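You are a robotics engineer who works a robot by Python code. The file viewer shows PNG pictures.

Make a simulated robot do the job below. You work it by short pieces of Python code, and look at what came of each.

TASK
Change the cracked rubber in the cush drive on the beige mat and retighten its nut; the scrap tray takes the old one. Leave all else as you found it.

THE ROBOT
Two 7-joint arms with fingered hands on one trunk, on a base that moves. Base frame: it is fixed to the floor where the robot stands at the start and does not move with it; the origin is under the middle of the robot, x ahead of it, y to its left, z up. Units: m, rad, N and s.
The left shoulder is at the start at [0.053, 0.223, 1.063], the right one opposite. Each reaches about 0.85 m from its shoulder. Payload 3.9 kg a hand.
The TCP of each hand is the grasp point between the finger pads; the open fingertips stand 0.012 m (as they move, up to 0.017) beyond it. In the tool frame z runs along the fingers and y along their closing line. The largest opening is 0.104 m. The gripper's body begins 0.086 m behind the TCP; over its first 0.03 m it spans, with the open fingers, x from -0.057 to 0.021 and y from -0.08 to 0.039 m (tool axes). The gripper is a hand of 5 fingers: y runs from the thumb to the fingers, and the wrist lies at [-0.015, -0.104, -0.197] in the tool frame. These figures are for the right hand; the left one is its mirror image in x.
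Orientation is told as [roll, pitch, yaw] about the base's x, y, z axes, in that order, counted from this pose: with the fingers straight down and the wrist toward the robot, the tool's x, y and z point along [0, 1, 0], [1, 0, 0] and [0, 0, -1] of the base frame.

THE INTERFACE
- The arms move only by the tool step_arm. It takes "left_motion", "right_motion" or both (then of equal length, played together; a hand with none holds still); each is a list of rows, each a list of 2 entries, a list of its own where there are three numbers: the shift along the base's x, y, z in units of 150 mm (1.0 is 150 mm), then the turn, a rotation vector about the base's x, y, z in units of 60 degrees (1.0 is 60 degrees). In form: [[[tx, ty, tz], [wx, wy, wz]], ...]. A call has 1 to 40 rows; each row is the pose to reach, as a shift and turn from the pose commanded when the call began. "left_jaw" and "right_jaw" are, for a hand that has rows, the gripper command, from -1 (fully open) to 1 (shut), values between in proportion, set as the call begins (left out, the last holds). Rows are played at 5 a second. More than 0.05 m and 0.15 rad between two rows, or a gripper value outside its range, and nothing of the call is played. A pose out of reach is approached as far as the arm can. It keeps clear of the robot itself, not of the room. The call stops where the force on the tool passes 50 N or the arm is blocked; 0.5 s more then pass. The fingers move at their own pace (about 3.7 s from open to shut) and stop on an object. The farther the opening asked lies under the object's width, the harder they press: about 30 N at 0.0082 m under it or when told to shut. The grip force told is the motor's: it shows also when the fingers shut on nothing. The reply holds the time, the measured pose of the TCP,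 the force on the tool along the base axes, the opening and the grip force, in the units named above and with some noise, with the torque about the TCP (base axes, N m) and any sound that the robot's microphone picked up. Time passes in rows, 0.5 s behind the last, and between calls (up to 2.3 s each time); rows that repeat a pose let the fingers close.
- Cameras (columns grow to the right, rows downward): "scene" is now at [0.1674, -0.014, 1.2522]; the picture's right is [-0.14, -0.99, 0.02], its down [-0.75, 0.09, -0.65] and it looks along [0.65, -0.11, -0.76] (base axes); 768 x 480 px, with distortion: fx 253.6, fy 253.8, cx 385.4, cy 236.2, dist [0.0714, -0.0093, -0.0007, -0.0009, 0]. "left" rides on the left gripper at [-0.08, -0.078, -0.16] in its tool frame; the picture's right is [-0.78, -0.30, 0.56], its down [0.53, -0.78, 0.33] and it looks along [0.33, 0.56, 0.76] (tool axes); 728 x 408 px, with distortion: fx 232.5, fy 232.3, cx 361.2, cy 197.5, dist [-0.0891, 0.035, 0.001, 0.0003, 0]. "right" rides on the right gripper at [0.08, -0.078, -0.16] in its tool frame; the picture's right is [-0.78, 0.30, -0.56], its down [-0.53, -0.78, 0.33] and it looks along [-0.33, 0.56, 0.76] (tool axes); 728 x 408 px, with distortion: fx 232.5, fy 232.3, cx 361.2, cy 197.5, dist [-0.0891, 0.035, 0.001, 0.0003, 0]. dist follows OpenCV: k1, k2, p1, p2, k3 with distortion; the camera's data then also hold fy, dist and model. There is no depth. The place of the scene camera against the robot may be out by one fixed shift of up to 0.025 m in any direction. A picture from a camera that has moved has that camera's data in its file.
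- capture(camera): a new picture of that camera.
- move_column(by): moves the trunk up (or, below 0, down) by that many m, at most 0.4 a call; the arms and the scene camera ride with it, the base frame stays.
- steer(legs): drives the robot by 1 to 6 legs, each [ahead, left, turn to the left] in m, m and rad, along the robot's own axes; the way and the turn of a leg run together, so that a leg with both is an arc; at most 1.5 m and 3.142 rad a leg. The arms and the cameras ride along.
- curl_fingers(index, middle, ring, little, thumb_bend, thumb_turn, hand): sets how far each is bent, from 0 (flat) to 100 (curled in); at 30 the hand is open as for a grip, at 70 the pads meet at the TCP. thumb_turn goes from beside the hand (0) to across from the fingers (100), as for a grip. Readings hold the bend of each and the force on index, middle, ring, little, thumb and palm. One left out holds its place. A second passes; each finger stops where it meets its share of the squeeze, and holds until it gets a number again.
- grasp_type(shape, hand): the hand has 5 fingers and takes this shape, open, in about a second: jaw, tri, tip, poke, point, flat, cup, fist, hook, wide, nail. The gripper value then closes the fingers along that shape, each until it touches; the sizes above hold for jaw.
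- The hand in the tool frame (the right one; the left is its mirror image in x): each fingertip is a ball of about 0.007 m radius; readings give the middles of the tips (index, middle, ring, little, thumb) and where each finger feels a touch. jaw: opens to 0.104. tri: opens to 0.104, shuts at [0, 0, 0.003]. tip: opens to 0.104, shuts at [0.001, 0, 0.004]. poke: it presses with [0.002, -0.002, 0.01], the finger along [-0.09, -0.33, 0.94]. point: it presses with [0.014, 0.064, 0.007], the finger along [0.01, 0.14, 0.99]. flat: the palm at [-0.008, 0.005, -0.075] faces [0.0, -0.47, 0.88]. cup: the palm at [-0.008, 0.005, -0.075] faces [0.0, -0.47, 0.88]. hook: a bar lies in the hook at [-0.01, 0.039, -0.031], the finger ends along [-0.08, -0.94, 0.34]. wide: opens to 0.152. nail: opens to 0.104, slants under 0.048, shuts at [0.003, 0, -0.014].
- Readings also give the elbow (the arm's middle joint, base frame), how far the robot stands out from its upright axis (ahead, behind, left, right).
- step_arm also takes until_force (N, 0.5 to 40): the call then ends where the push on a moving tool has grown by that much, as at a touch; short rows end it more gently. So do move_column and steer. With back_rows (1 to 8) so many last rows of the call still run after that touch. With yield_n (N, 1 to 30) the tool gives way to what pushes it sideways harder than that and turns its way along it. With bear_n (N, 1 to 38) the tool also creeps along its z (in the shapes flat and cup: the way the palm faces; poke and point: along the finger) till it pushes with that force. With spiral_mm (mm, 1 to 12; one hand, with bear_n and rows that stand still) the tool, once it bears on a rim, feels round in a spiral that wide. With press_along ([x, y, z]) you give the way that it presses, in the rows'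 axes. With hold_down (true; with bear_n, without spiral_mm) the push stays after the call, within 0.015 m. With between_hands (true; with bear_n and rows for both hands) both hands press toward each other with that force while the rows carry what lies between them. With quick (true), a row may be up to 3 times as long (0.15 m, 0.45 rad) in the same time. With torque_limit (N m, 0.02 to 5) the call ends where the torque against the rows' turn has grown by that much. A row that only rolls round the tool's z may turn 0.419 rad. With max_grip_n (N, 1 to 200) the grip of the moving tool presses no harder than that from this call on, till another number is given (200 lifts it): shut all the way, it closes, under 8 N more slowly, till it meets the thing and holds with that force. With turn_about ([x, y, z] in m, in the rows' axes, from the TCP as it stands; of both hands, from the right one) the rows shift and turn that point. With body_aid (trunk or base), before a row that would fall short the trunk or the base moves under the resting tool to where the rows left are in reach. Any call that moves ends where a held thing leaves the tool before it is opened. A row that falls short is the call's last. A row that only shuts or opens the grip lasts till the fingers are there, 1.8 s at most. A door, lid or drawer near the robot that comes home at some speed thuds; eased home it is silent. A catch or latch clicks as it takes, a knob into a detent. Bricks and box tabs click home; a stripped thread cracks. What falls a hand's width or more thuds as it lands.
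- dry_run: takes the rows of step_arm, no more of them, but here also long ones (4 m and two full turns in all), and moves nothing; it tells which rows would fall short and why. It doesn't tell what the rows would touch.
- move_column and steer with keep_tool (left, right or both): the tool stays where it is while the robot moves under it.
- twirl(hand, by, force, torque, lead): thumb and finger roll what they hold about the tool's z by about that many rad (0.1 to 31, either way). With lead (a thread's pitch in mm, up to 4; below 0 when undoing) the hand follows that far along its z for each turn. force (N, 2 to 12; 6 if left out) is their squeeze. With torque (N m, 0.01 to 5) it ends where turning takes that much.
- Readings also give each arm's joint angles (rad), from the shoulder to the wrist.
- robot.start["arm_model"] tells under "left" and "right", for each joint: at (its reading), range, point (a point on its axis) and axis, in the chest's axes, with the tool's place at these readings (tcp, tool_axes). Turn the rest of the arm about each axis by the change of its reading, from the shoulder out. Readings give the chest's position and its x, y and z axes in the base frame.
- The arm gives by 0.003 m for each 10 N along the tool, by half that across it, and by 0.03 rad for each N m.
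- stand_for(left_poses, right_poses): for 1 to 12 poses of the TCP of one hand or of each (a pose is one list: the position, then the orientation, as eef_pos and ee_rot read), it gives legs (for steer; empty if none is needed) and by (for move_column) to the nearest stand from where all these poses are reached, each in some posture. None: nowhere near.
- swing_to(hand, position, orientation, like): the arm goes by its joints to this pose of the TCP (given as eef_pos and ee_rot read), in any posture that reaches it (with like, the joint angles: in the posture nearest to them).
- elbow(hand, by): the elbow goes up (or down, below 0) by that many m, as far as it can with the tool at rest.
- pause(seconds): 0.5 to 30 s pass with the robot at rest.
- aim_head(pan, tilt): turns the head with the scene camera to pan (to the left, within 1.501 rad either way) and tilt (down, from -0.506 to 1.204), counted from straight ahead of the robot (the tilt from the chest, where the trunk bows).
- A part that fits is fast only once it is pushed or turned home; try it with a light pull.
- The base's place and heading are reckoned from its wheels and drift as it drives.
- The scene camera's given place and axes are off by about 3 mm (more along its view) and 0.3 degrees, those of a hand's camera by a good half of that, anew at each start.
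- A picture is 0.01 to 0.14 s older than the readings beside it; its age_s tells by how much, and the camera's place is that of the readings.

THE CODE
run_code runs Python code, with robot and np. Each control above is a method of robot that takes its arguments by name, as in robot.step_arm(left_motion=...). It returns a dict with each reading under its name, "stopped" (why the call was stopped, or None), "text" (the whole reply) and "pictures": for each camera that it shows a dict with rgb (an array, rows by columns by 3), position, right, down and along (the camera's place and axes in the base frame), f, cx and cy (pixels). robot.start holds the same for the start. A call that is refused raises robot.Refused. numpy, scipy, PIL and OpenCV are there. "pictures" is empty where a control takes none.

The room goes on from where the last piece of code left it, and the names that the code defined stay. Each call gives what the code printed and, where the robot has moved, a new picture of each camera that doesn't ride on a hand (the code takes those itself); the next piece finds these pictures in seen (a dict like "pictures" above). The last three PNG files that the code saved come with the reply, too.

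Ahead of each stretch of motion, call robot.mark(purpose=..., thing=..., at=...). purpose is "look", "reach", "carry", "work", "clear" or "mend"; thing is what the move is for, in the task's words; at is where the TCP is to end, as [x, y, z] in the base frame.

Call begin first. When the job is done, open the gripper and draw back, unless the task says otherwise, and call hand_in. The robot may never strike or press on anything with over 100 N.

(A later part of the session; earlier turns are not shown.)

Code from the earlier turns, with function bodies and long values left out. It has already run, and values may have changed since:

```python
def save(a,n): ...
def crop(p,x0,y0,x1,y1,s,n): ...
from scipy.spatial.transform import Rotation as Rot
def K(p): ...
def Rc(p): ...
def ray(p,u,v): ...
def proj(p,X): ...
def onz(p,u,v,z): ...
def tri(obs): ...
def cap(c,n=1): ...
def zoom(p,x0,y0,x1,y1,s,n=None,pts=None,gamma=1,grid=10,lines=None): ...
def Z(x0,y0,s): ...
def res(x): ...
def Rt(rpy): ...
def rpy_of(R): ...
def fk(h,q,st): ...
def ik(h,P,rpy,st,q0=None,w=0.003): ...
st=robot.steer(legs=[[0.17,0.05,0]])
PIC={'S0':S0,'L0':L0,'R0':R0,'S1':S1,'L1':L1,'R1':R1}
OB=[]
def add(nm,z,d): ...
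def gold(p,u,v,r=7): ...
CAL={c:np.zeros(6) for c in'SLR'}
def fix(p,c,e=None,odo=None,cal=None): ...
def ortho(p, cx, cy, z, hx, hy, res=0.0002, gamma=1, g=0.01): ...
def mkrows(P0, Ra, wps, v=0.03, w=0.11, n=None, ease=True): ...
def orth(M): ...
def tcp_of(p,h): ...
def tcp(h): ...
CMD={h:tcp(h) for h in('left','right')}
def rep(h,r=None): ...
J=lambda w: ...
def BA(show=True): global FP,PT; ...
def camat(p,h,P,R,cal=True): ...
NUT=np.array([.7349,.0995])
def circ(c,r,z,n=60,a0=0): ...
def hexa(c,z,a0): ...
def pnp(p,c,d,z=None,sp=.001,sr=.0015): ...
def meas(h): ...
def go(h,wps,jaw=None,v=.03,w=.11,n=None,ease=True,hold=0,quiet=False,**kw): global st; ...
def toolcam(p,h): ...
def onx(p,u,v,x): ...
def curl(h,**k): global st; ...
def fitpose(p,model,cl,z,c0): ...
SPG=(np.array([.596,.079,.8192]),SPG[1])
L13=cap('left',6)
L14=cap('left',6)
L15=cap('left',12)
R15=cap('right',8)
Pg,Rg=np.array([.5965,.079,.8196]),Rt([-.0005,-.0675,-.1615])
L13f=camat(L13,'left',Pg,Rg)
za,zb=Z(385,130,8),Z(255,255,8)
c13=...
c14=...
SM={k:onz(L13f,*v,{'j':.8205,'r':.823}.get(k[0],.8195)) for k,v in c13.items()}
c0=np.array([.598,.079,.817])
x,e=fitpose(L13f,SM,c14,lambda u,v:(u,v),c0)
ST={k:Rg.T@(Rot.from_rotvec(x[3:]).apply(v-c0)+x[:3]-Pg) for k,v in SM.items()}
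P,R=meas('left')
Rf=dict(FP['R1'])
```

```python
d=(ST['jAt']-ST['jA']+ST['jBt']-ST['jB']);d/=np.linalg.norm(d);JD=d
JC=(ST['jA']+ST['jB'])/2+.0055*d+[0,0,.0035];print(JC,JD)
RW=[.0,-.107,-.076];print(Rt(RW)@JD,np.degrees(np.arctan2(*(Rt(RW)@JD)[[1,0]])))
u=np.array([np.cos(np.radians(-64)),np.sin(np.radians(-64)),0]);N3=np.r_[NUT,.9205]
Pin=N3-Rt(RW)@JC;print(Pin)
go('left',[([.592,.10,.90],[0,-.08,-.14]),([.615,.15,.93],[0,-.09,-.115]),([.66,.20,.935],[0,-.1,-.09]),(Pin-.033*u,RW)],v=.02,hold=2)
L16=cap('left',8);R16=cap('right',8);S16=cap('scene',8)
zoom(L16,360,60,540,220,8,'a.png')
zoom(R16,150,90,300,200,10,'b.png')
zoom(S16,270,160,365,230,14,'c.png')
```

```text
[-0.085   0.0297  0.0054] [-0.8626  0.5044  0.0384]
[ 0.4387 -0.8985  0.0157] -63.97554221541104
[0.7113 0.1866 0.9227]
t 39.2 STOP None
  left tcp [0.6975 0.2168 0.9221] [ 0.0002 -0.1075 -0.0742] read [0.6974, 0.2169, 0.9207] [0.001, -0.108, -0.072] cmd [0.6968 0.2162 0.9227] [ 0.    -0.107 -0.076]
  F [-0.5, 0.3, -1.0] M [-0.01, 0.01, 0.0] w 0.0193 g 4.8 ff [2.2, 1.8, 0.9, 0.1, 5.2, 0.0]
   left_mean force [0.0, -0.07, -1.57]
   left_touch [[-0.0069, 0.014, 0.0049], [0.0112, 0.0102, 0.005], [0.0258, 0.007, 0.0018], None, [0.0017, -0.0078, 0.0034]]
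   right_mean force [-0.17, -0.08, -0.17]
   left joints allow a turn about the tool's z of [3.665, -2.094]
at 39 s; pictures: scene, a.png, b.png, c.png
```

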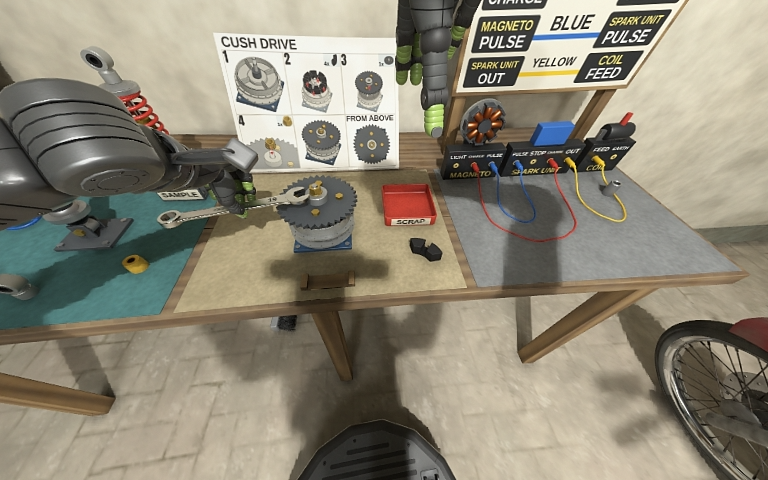

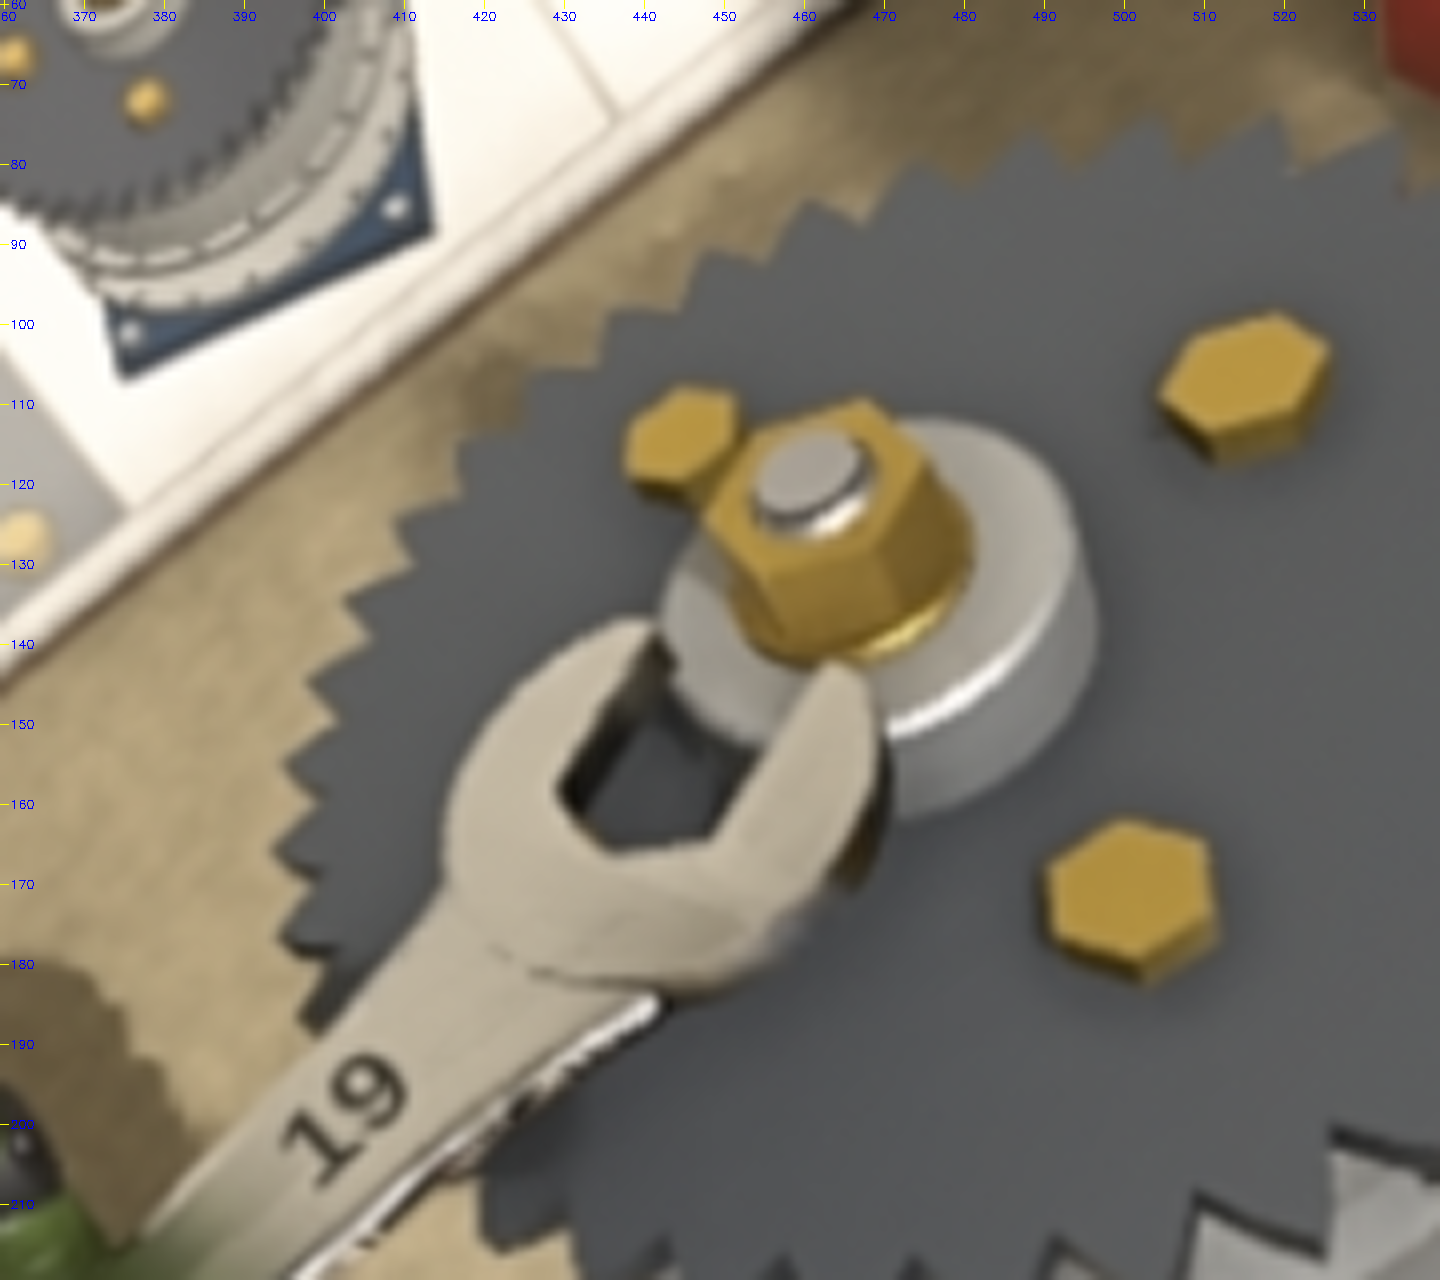

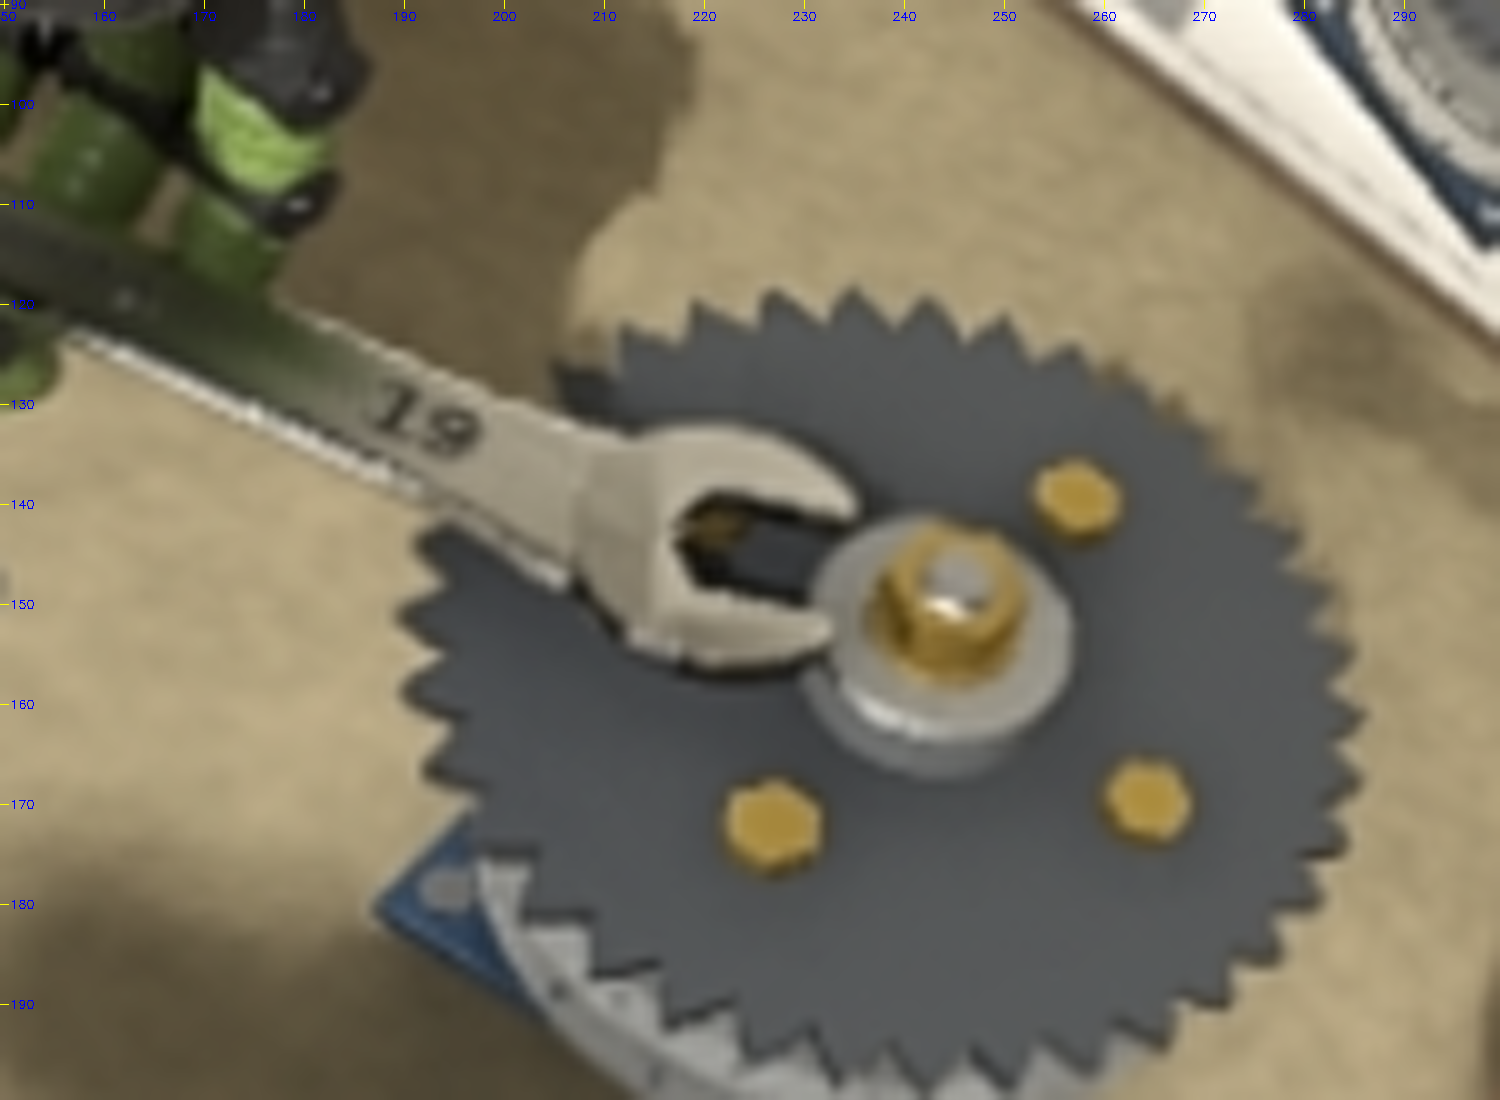

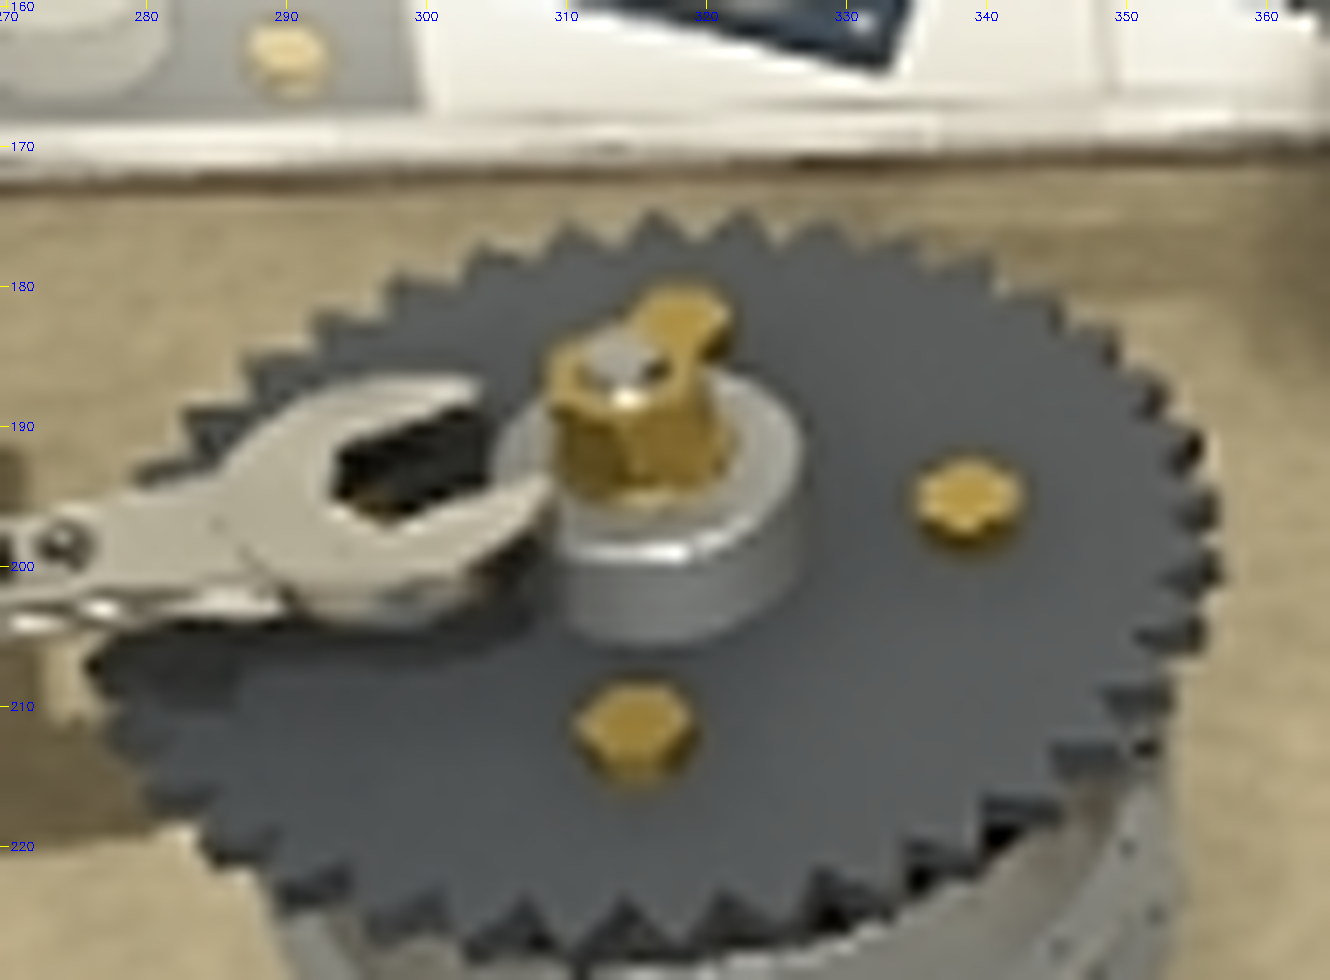

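```python
PIC.update(L16=L16,R16=R16,S16=S16)
add('L16',Z(360,60,8),{'bB':(682,436),'bR':(1243,374),'bF':(1129,890),'stud':(808,474),'kA':(555,790),'kV':(608,856),'kB':(713,840),'kBt':(827,660),'k9':(371,1089),'n1':(757,571),'n2':(873,551),'n3':(925,466),'n4':(868,397),'n0':(704,513)})
add('R16',Z(150,90,10),{'bB':(1077,498),'bR':(1148,800),'bF':(773,822),'stud':(960,576),'kA':(712,489),'kV':(672,540),'kB':(698,588),'kBt':(832,614),'k9':(456,431)})
add('S16',Z(270,160,14),{'bR':(969,493),'bF':(635,720),'stud':(621,354),'kA':(340,441),'kV':(329,494),'kB':(397,523),'kBt':(548,475),'k9':(66,545)})
BA(False);print(CAL)
for k in('stud','bB','bF','bL','bR','kA','kV','kB','kBt','k9'):print(k,PT[k])
print(tcp_of(fix(FP['L16'],'L',cal=-CAL['L']),'left')[0])
save(np.hstack([ortho(FP['L16'],.728,.115,z,.03,.035,.0001,g=.005) for z in(PT['kB'][2],.9265)]),'a.png')
zl=Z(360,60,8)
for k,v in {'n0':(704,513),'n1':(757,571),'n2':(873,551),'n3':(925,466),'n4':(868,397)}.items():
    q=onz(FP['L16'],*zl(*v),.9265)-PT['stud'];print(k,q,np.degrees(np.arctan2(q[1],q[0]))%60)
zoom(FP['L16'],420,90,520,180,12,'b.png',lines=[hexa(PT['stud'],.9265,-4),hexa(PT['stud'],.9155,-4),circ(PT['stud'],.021,.9125),circ(PT['stud'],.021,.898)])
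```

```text
{'S': array([ 0.001 ,  0.0046,  0.0064, -0.0053,  0.0014, -0.0008]), 'L': array([-0.0035, -0.001 , -0.0124,  0.0006, -0.0012,  0.0006]), 'R': array([-0.0011, -0.0011, -0.0041,  0.0011, -0.0004,  0.0006])}
stud [0.7239 0.1014 0.948 ]
bB [0.7654 0.0997 0.9228]
bF [0.6827 0.1035 0.9229]
bL [0.7259 0.143  0.9227]
bR [0.7221 0.0602 0.9228]
kA [0.7153 0.1374 0.9437]
kV [0.7051 0.1374 0.9434]
kB [0.7001 0.1294 0.9425]
kBt [0.7076 0.1117 0.944 ]
k9 [0.7003 0.1681 0.9426]
[0.6992 0.2178 0.9243]
n0 [ 0.0254  0.0037 -0.0215] 8.27245543611304
n1 [ 0.0136  0.0045 -0.0215] 18.174469315163833
n2 [ 0.0059 -0.0048 -0.0215] 21.154329161225284
n3 [ 0.0109 -0.0146 -0.0215] 6.70750702573028
n4 [ 0.0239 -0.0167 -0.0215] 25.030928110645476
at 39 s; pictures: a.png, b.png
```

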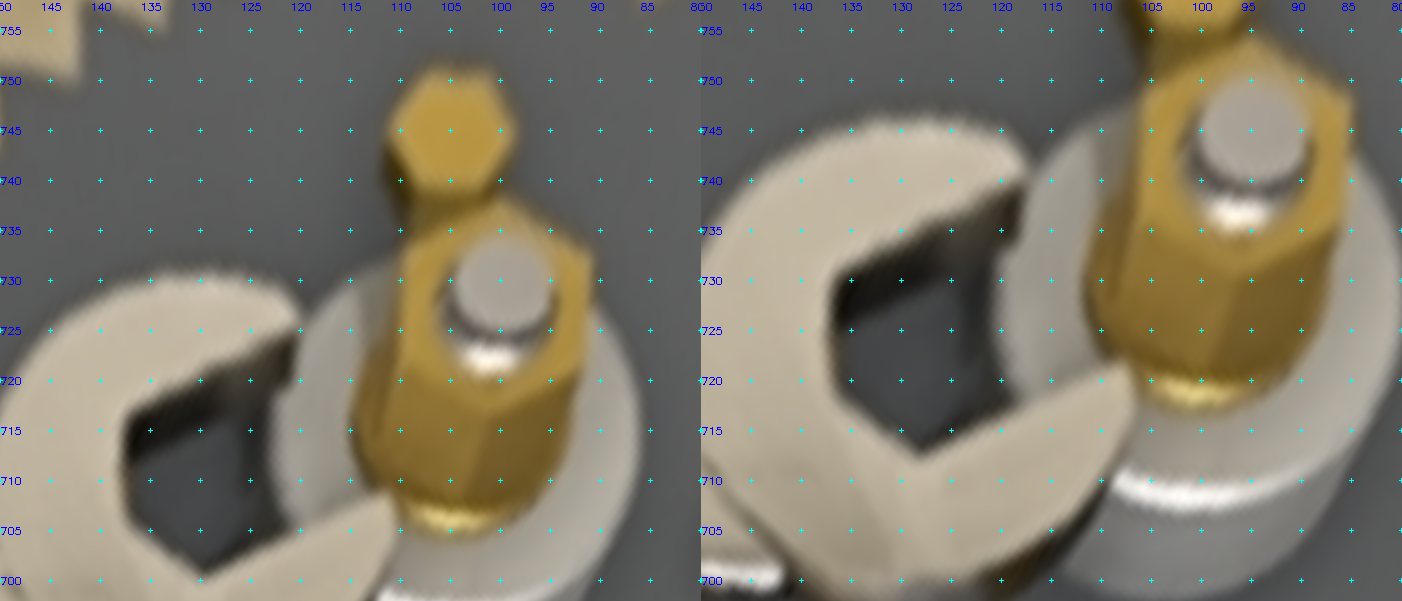

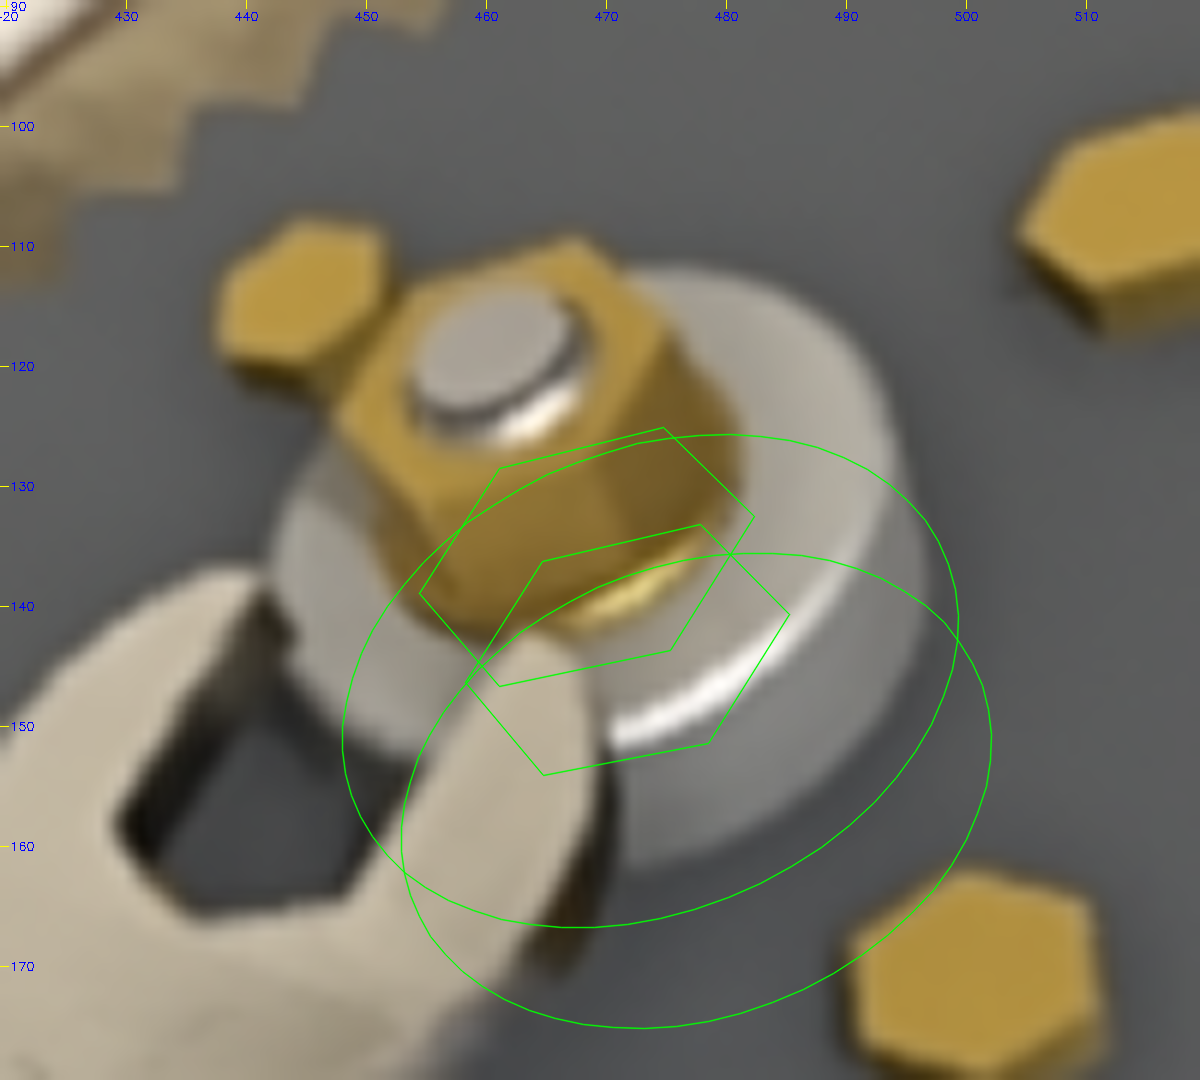

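```python
OB=[o for o in OB if o[1] not in('jA','jB','jV','jBt','Ao1','Ai2','Bi2')]
def BA(show=True):
    global PT,FP,EE
    names=sorted({o[0] for o in OB});keys=sorted({o[1] for o in OB})
    keys=[k for k in keys if sum(o[1]==k for o in OB)>1]
    c0={'S':np.array([.0068,.0146,.007,0,0,0]),'L':np.zeros(6),'R':np.zeros(6)}
    X0=np.array([tri([(fix(PIC[n],n[0],cal=c0[n[0]]),u,v) for n,kk,u,v in OB if kk==k])[0] for k in keys])
    by={n:([keys.index(o[1]) for o in OB if o[0]==n and o[1] in keys],np.array([o[2:] for o in OB if o[0]==n and o[1] in keys])) for n in names}
    def un(x):
        cal=dict(zip('SLR',x[:18].reshape(3,6)));odo=x[18:21];e=x[21:21+6*len(names)].reshape(-1,6);X=x[21+6*len(names):].reshape(-1,3)
        return cal,odo,e,X,{n:fix(PIC[n],n[0],e[i],odo if n[1:]=='0' else None,cal[n[0]]) for i,n in enumerate(names)}
    def f(x):
        cal,odo,e,X,P=un(x)
        r=[((proj(P[n],X[by[n][0]])-by[n][1])/.3).ravel() for n in names]
        r+=[cal['S']/([.015]*3+[.004]*3),cal['L']/([.0012]*3+[.0025]*3),cal['R']/([.0012]*3+[.0025]*3),odo/[.004,.004,.005],(e/([.0008]*3+[.001]*3)).ravel()]
        zb=np.array([X[keys.index(k),2] for k in('bL','bF','bR','bB')]);r.append((zb-zb.mean())/.0002)
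        return np.concatenate(r)
    x=np.r_[c0['S'],np.zeros(15+6*len(names)),X0.ravel()]
    for it in range(4):
        r=f(x);Jm=np.array([(f(x+1e-6*d)-r)/1e-6 for d in np.eye(len(x))]).T;x=x-np.linalg.lstsq(Jm,r,rcond=None)[0]
    cal,odo,e,X,FP=un(x);CAL.update(cal);PT=dict(zip(keys,X));EE=dict(zip(names,e))
    print(cal,odo,(f(x)**2).sum(),len(r)-len(x))
    print({n:round(float(np.abs(proj(FP[n],X[by[n][0]])-by[n][1]).max()),2) for n in names});print({n:np.round(v[:3]*1000,1) for n,v in EE.items()})
    if show:
        for k in keys:print(k,PT[k])
BA()
save(np.hstack([ortho(FP['L16'],.728,.115,z,.03,.035,.0001,g=.005) for z in(PT['kB'][2],PT['stud'][2]-.0025)]),'a.png')
dz=PT['stud'][2]-.929
zoom(FP['L16'],420,90,520,180,12,'b.png',lines=[hexa(PT['stud'],.9265+dz,-4),hexa(PT['stud'],.9155+dz,-4),circ(PT['stud'],.021,.9125+dz),circ(PT['stud'],.021,.898+dz)])
```

```text
{'S': array([ 0.005 ,  0.0148,  0.0089, -0.0009,  0.0025, -0.0001]), 'L': array([-0.0007,  0.0002, -0.0014,  0.0005, -0.0001,  0.0014]), 'R': array([-0.0006, -0.    ,  0.0016, -0.0001,  0.0004, -0.0014])} [ 0.0013  0.0018 -0.0032] 88.49454596920077 150
{'L0': 0.31, 'L1': 0.3, 'L16': 0.24, 'L2': 0.24, 'R0': 0.34, 'R1': 0.34, 'R16': 0.69, 'S0': 0.36, 'S1': 0.45, 'S16': 0.55}
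{'L0': array([-0. , -0.4, -0.6]), 'L1': array([-0.3,  0.8, -0.4]), 'L16': array([-0.1, -0.5,  0.5]), 'L2': array([ 0.1,  0.1, -0.1]), 'R0': array([-0.8,  0.2,  0.3]), 'R1': array([0.3, 0. , 0.7]), 'R16': array([ 0.2, -0.2, -0.3]), 'S0': array([-0.1, -0.3,  0. ]), 'S1': array([ 0.1, -0. , -0.1]), 'S16': array([-0. ,  0.4,  0.1])}
19 [0.5942 0.0381 0.8227]
Ai1 [ 0.6437 -0.0836  0.8306]
Ai1b [ 0.6435 -0.0832  0.8071]
Ao2 [ 0.6572 -0.1119  0.8308]
Bi1 [ 0.6179 -0.1159  0.8295]
Bi1b [ 0.6175 -0.1154  0.8063]
Bo1 [ 0.6204 -0.1376  0.8297]
Bo1b [ 0.6202 -0.1373  0.8054]
Bo2 [ 0.6488 -0.1234  0.8294]
bB [0.7766 0.0982 0.9041]
bF [0.691  0.1022 0.9041]
bL [0.7357 0.143  0.904 ]
bR [0.7319 0.0574 0.9041]
k9 [0.7104 0.1698 0.9231]
kA [0.7254 0.1375 0.9252]
kB [0.7095 0.1292 0.924 ]
kBt [0.7172 0.1108 0.9256]
kV [0.7147 0.1375 0.9248]
plateL [0.6766 0.1621 0.8072]
plateR [0.6715 0.0432 0.8064]
ring [0.6036 0.1927 0.8263]
sL [0.6854 0.1536 0.8161]
sR [0.6806 0.0521 0.8158]
stud [0.7337 0.1001 0.9303]
at 39 s; pictures: a.png, b.png
```

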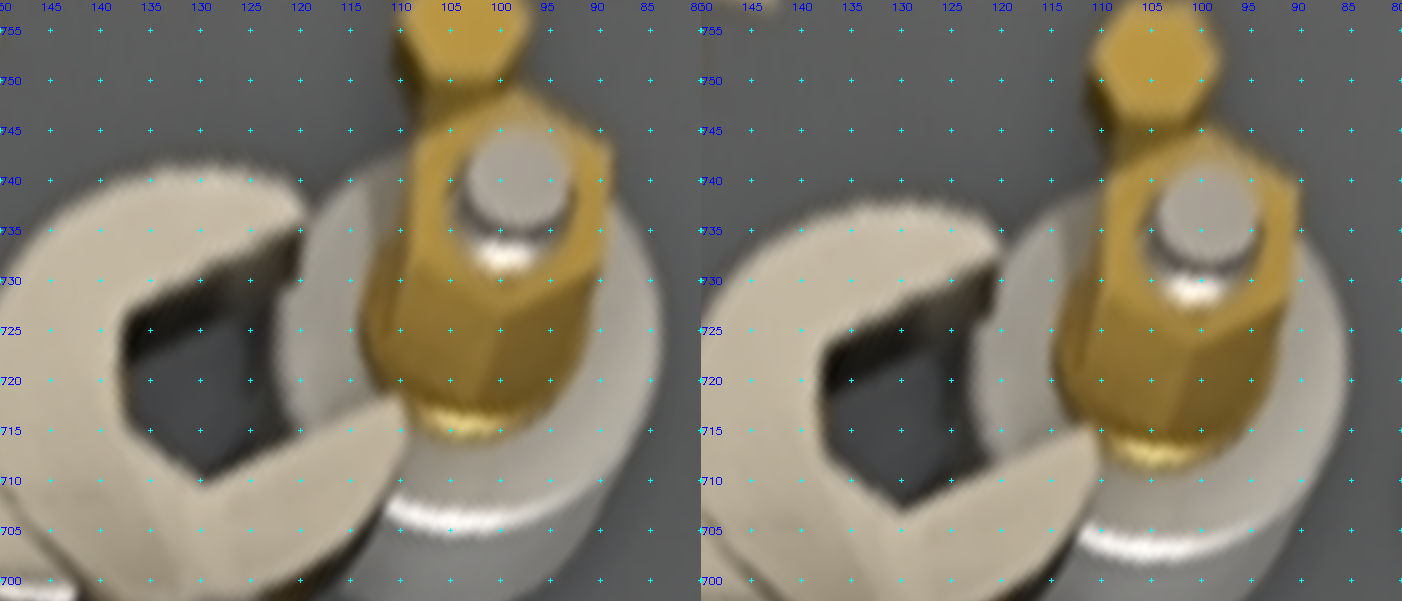

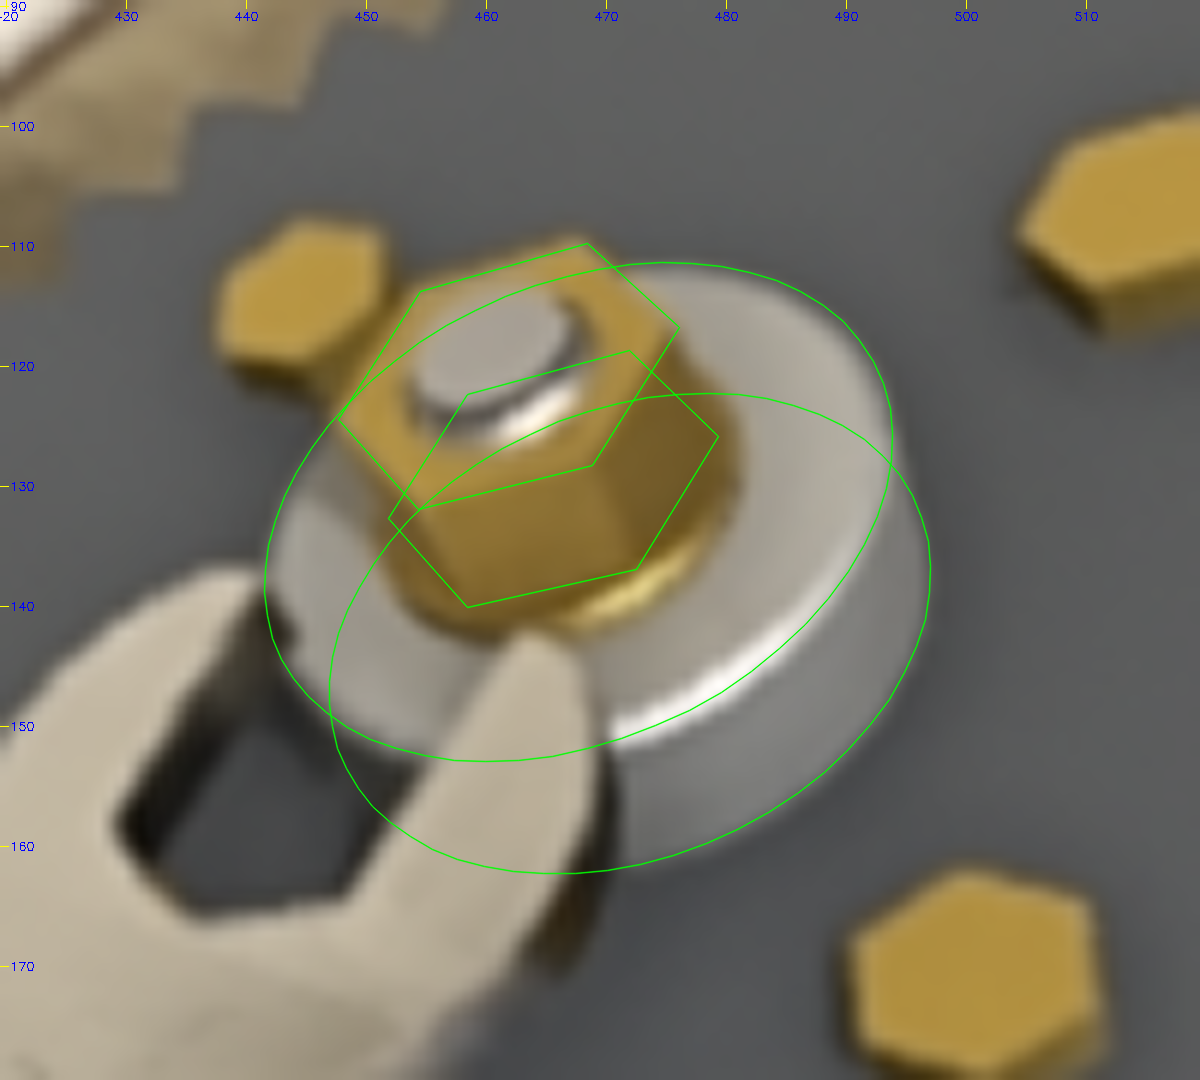

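```python
robot.mark(purpose='work',thing='spanner onto the nut',at=[.711,.188,.923])
jc=CMD['left'][0]+CMD['left'][1]@JC
RW=[0,-.112,-.06];NJ=jc+[.0139,-.0283,.0005];Pin=NJ-Rt(RW)@JC
go('left',[(Pin-.02*u,RW),(Pin,RW)],v=.005,until_force=3,hold=2)
L17=cap('left',6);R17=cap('right',6)
zoom(L17,340,100,500,280,7,'a.png')
zoom(R17,170,100,290,190,10,'b.png')
```

```text
t 41.4 STOP None
  left tcp [0.7102 0.1891 0.9229] [ 0.0011 -0.1136 -0.0577] read [0.7098, 0.1881, 0.9215] [0.0, -0.113, -0.058] cmd [0.7093 0.1876 0.9231] [ 0.    -0.112 -0.06 ]
  F [-0.6, 2.5, -1.4] M [0.03, -0.02, 0.0] w 0.0197 g 4.7 ff [2.3, 1.8, 0.9, 0.0, 5.1, 0.0]
   left_mean force [-0.48, 2.0, -1.55]
   left_touch [[-0.0072, 0.015, 0.0052], [0.0112, 0.0101, 0.005], [0.0254, 0.0059, 0.002], None, [0.0021, -0.0079, 0.0031]]
   right_mean force [-0.18, -0.1, 0.14]
   left joints allow a turn about the tool's z of [3.665, -2.094]
at 41 s; pictures: scene, a.png, b.png
```

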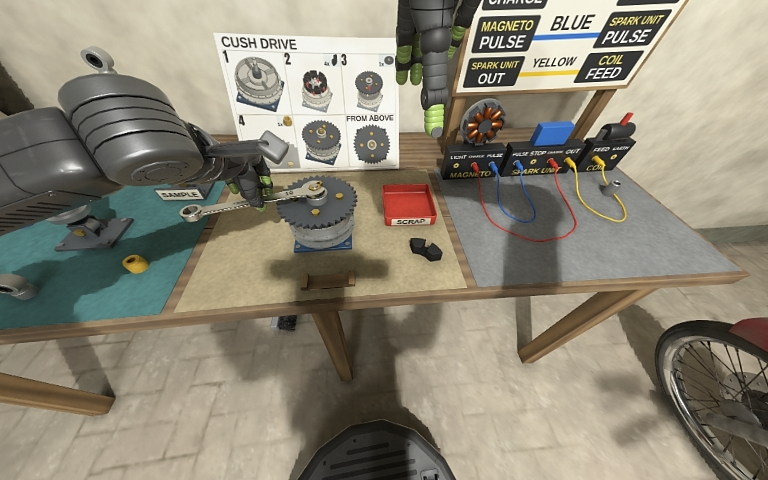

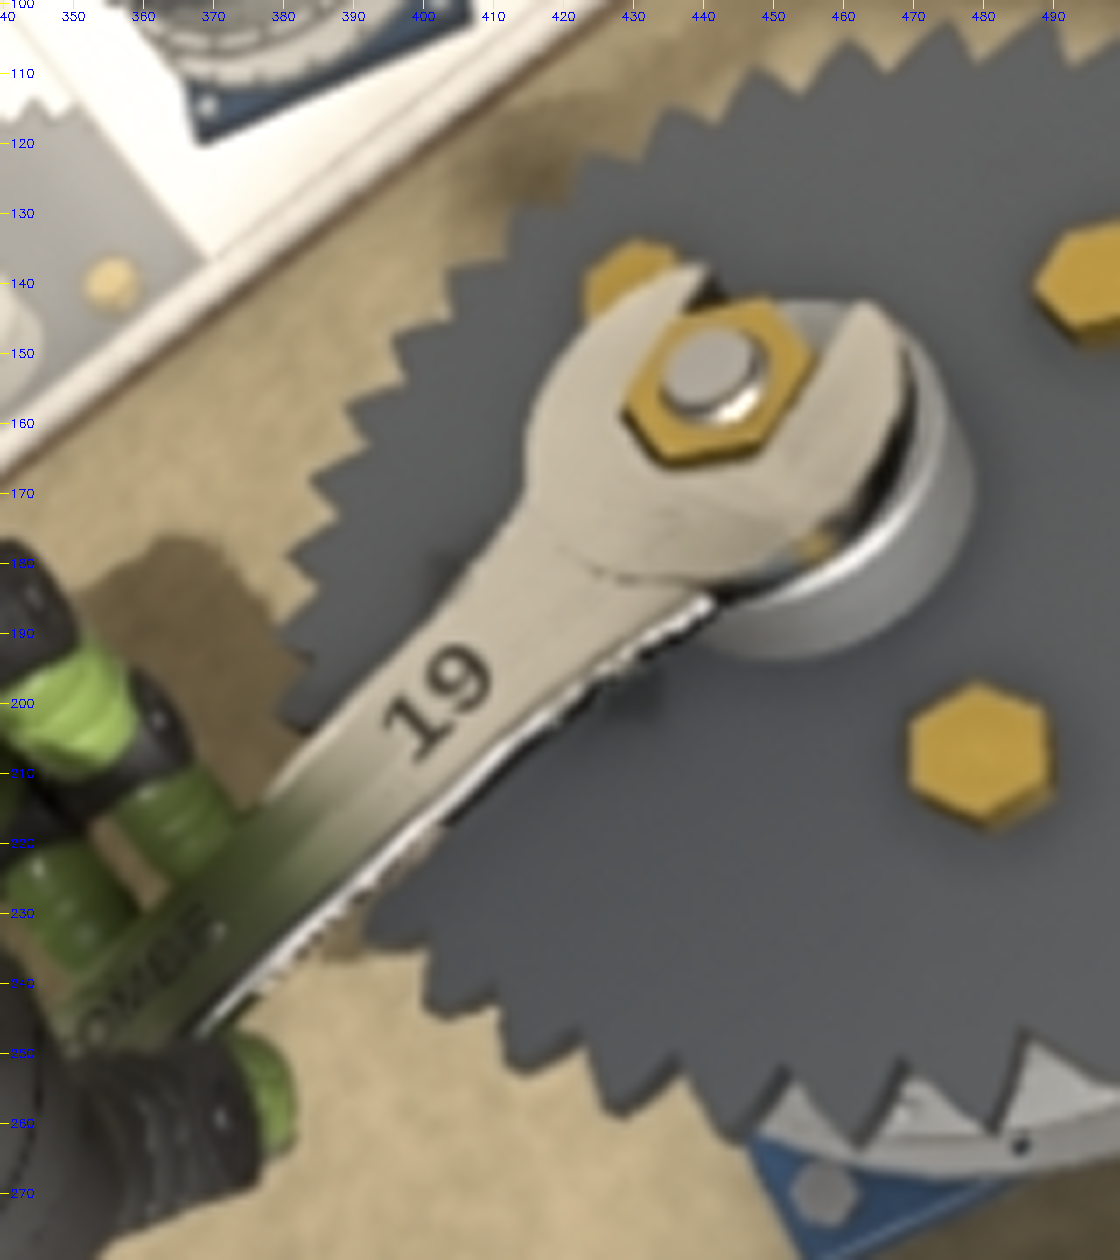

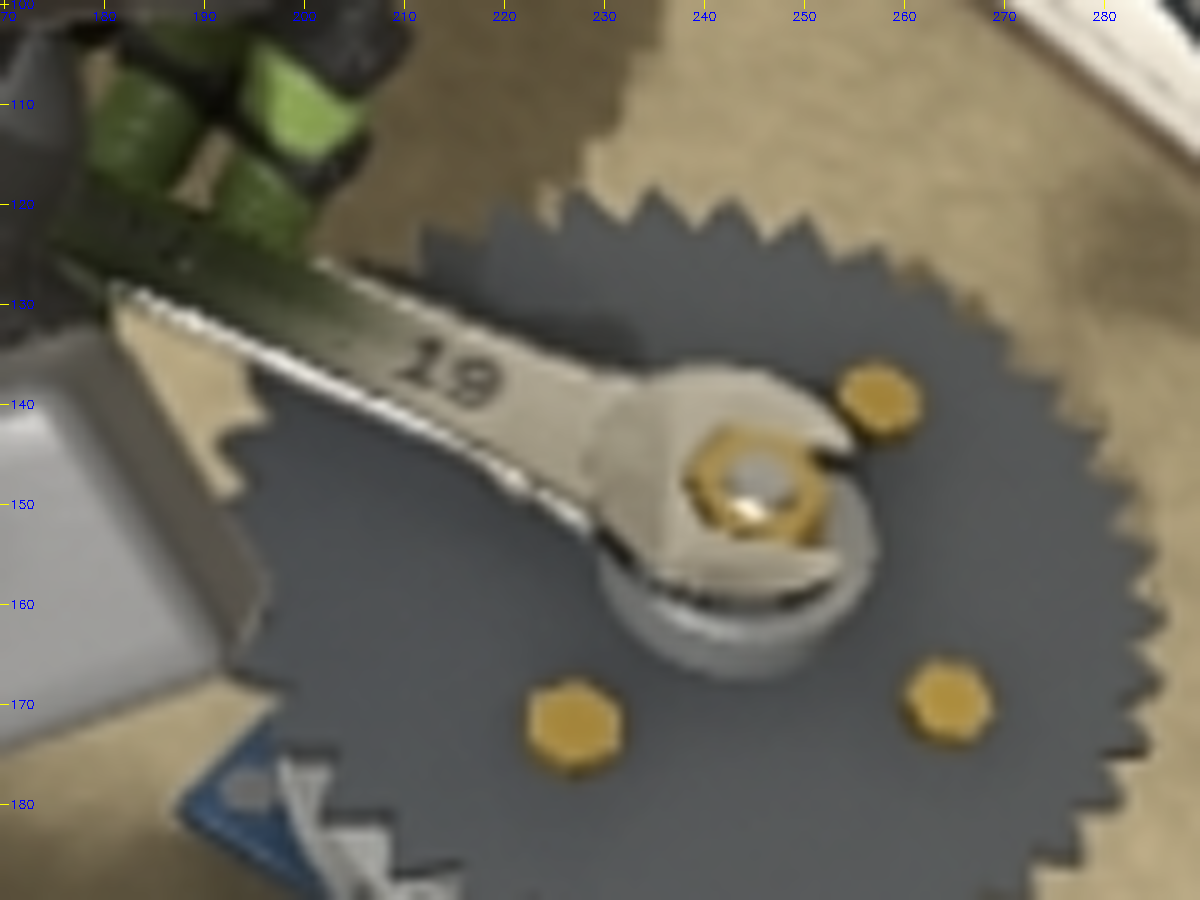

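```python
def arcw(h,C,ang,k=None):
    P,R=CMD[h];k=k or max(2,int(abs(ang)/.02));out=[]
    for a in np.linspace(0,ang,k+1)[1:]:
        Q=Rot.from_rotvec([0,0,a]).as_matrix();out.append((C+Q@(P-C),rpy_of(Q@R)))
    return out
robot.mark(purpose='work',thing='loosen the nut with the spanner',at=list(map(float,arcw('left',NJ,.7)[-1][0])))
go('left',arcw('left',NJ,np.radians(4)),n=4,ease=False);print(st['left_fingertips'])
L18=cap('left',4);R18=cap('right',4)
zoom(L18,340,100,500,280,7,'a.png')
```

```text
t 42.6 STOP None
  left tcp [0.7048 0.1871 0.9231] [-0.0032 -0.1118  0.0088] read [0.7042, 0.1856, 0.9231] [-0.001, -0.109, 0.012] cmd [0.7033 0.1856 0.9231] [-0.     -0.112   0.0098]
  F [-0.9, 3.5, -2.4] M [0.02, 0.02, 0.05] w 0.0197 g 5.3 ff [2.3, 2.1, 1.0, 0.0, 5.2, 0.0]
   left_touch [[-0.0063, 0.0142, 0.0051], [0.0111, 0.0101, 0.0057], [0.0256, 0.0068, 0.0027], None, [0.0026, -0.0087, 0.004]]
   left joints allow a turn about the tool's z of [3.84, -2.269]
[[-0.0058, 0.0199, 0.0047], [0.0124, 0.0161, 0.006], [0.0272, 0.0123, -0.0005], [0.0423, 0.0085, -0.0147], [0.0017, -0.0149, 0.0043]]
at 43 s; pictures: scene, a.png
```

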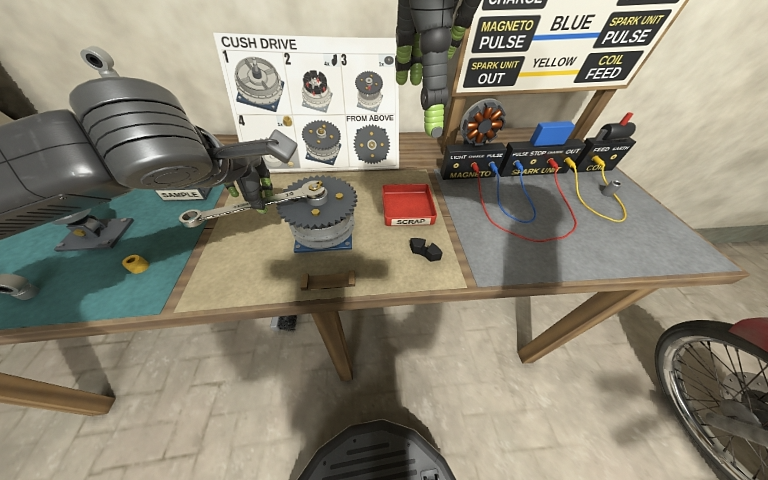

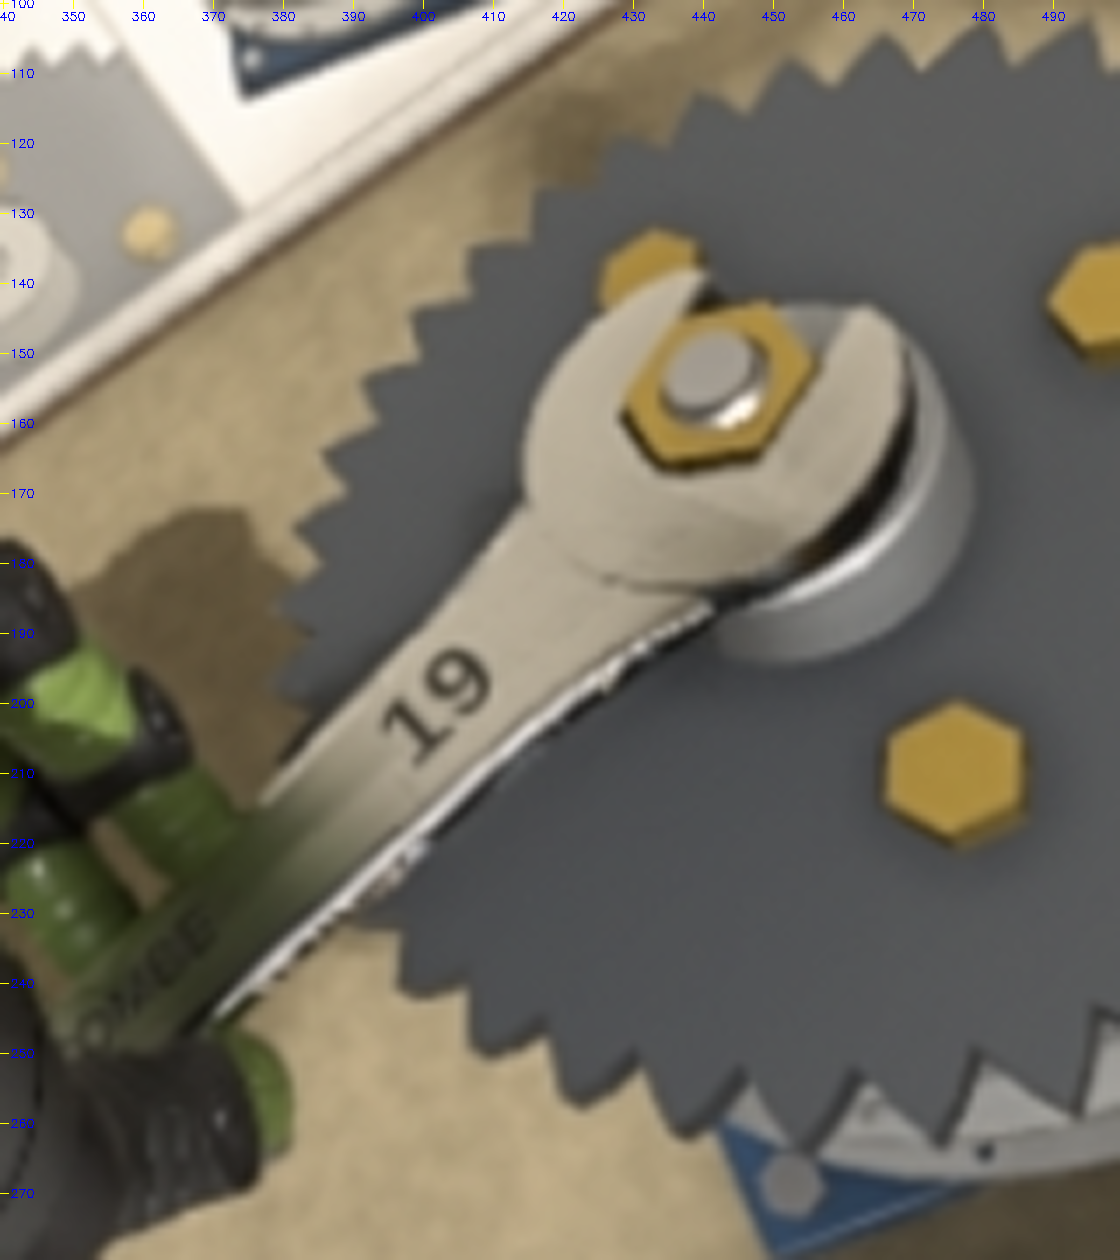

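```python
go('left',arcw('left',NJ,np.radians(6)),n=5,ease=False);print(st['left_fingertips'])
L19=cap('left',4);R18=cap('right',4)
zoom(L19,340,100,500,280,7,'a.png')
save(np.hstack([ortho(fix(q,'L'),.734,.102,.9278,.025,.025,.0001,g=.005) for q in(L17,L18,L19)]),'b.png')
```

```text
t 43.8 STOP None
  left tcp [0.694  0.1827 0.924 ] [-0.0053 -0.1096  0.1132] read [0.6948, 0.1821, 0.9231] [-0.005, -0.107, 0.115] cmd [0.6946 0.1819 0.9231] [-0.     -0.112   0.1145]
  F [-1.3, 3.1, -1.8] M [0.03, 0.02, 0.0] w 0.0197 g 5.1 ff [2.3, 2.2, 1.0, 0.1, 5.3, 0.0]
   left_touch [[-0.0062, 0.0151, 0.0051], [0.0105, 0.01, 0.0045], [0.0262, 0.0077, 0.0025], None, [0.0037, -0.008, 0.0044]]
   left joints allow a turn about the tool's z of [4.014, -2.094]
[[-0.0058, 0.0199, 0.0047], [0.0124, 0.0161, 0.006], [0.0272, 0.0123, -0.0005], [0.0423, 0.0085, -0.0147], [0.0017, -0.0149, 0.0043]]
at 44 s; pictures: scene, a.png, b.png
```

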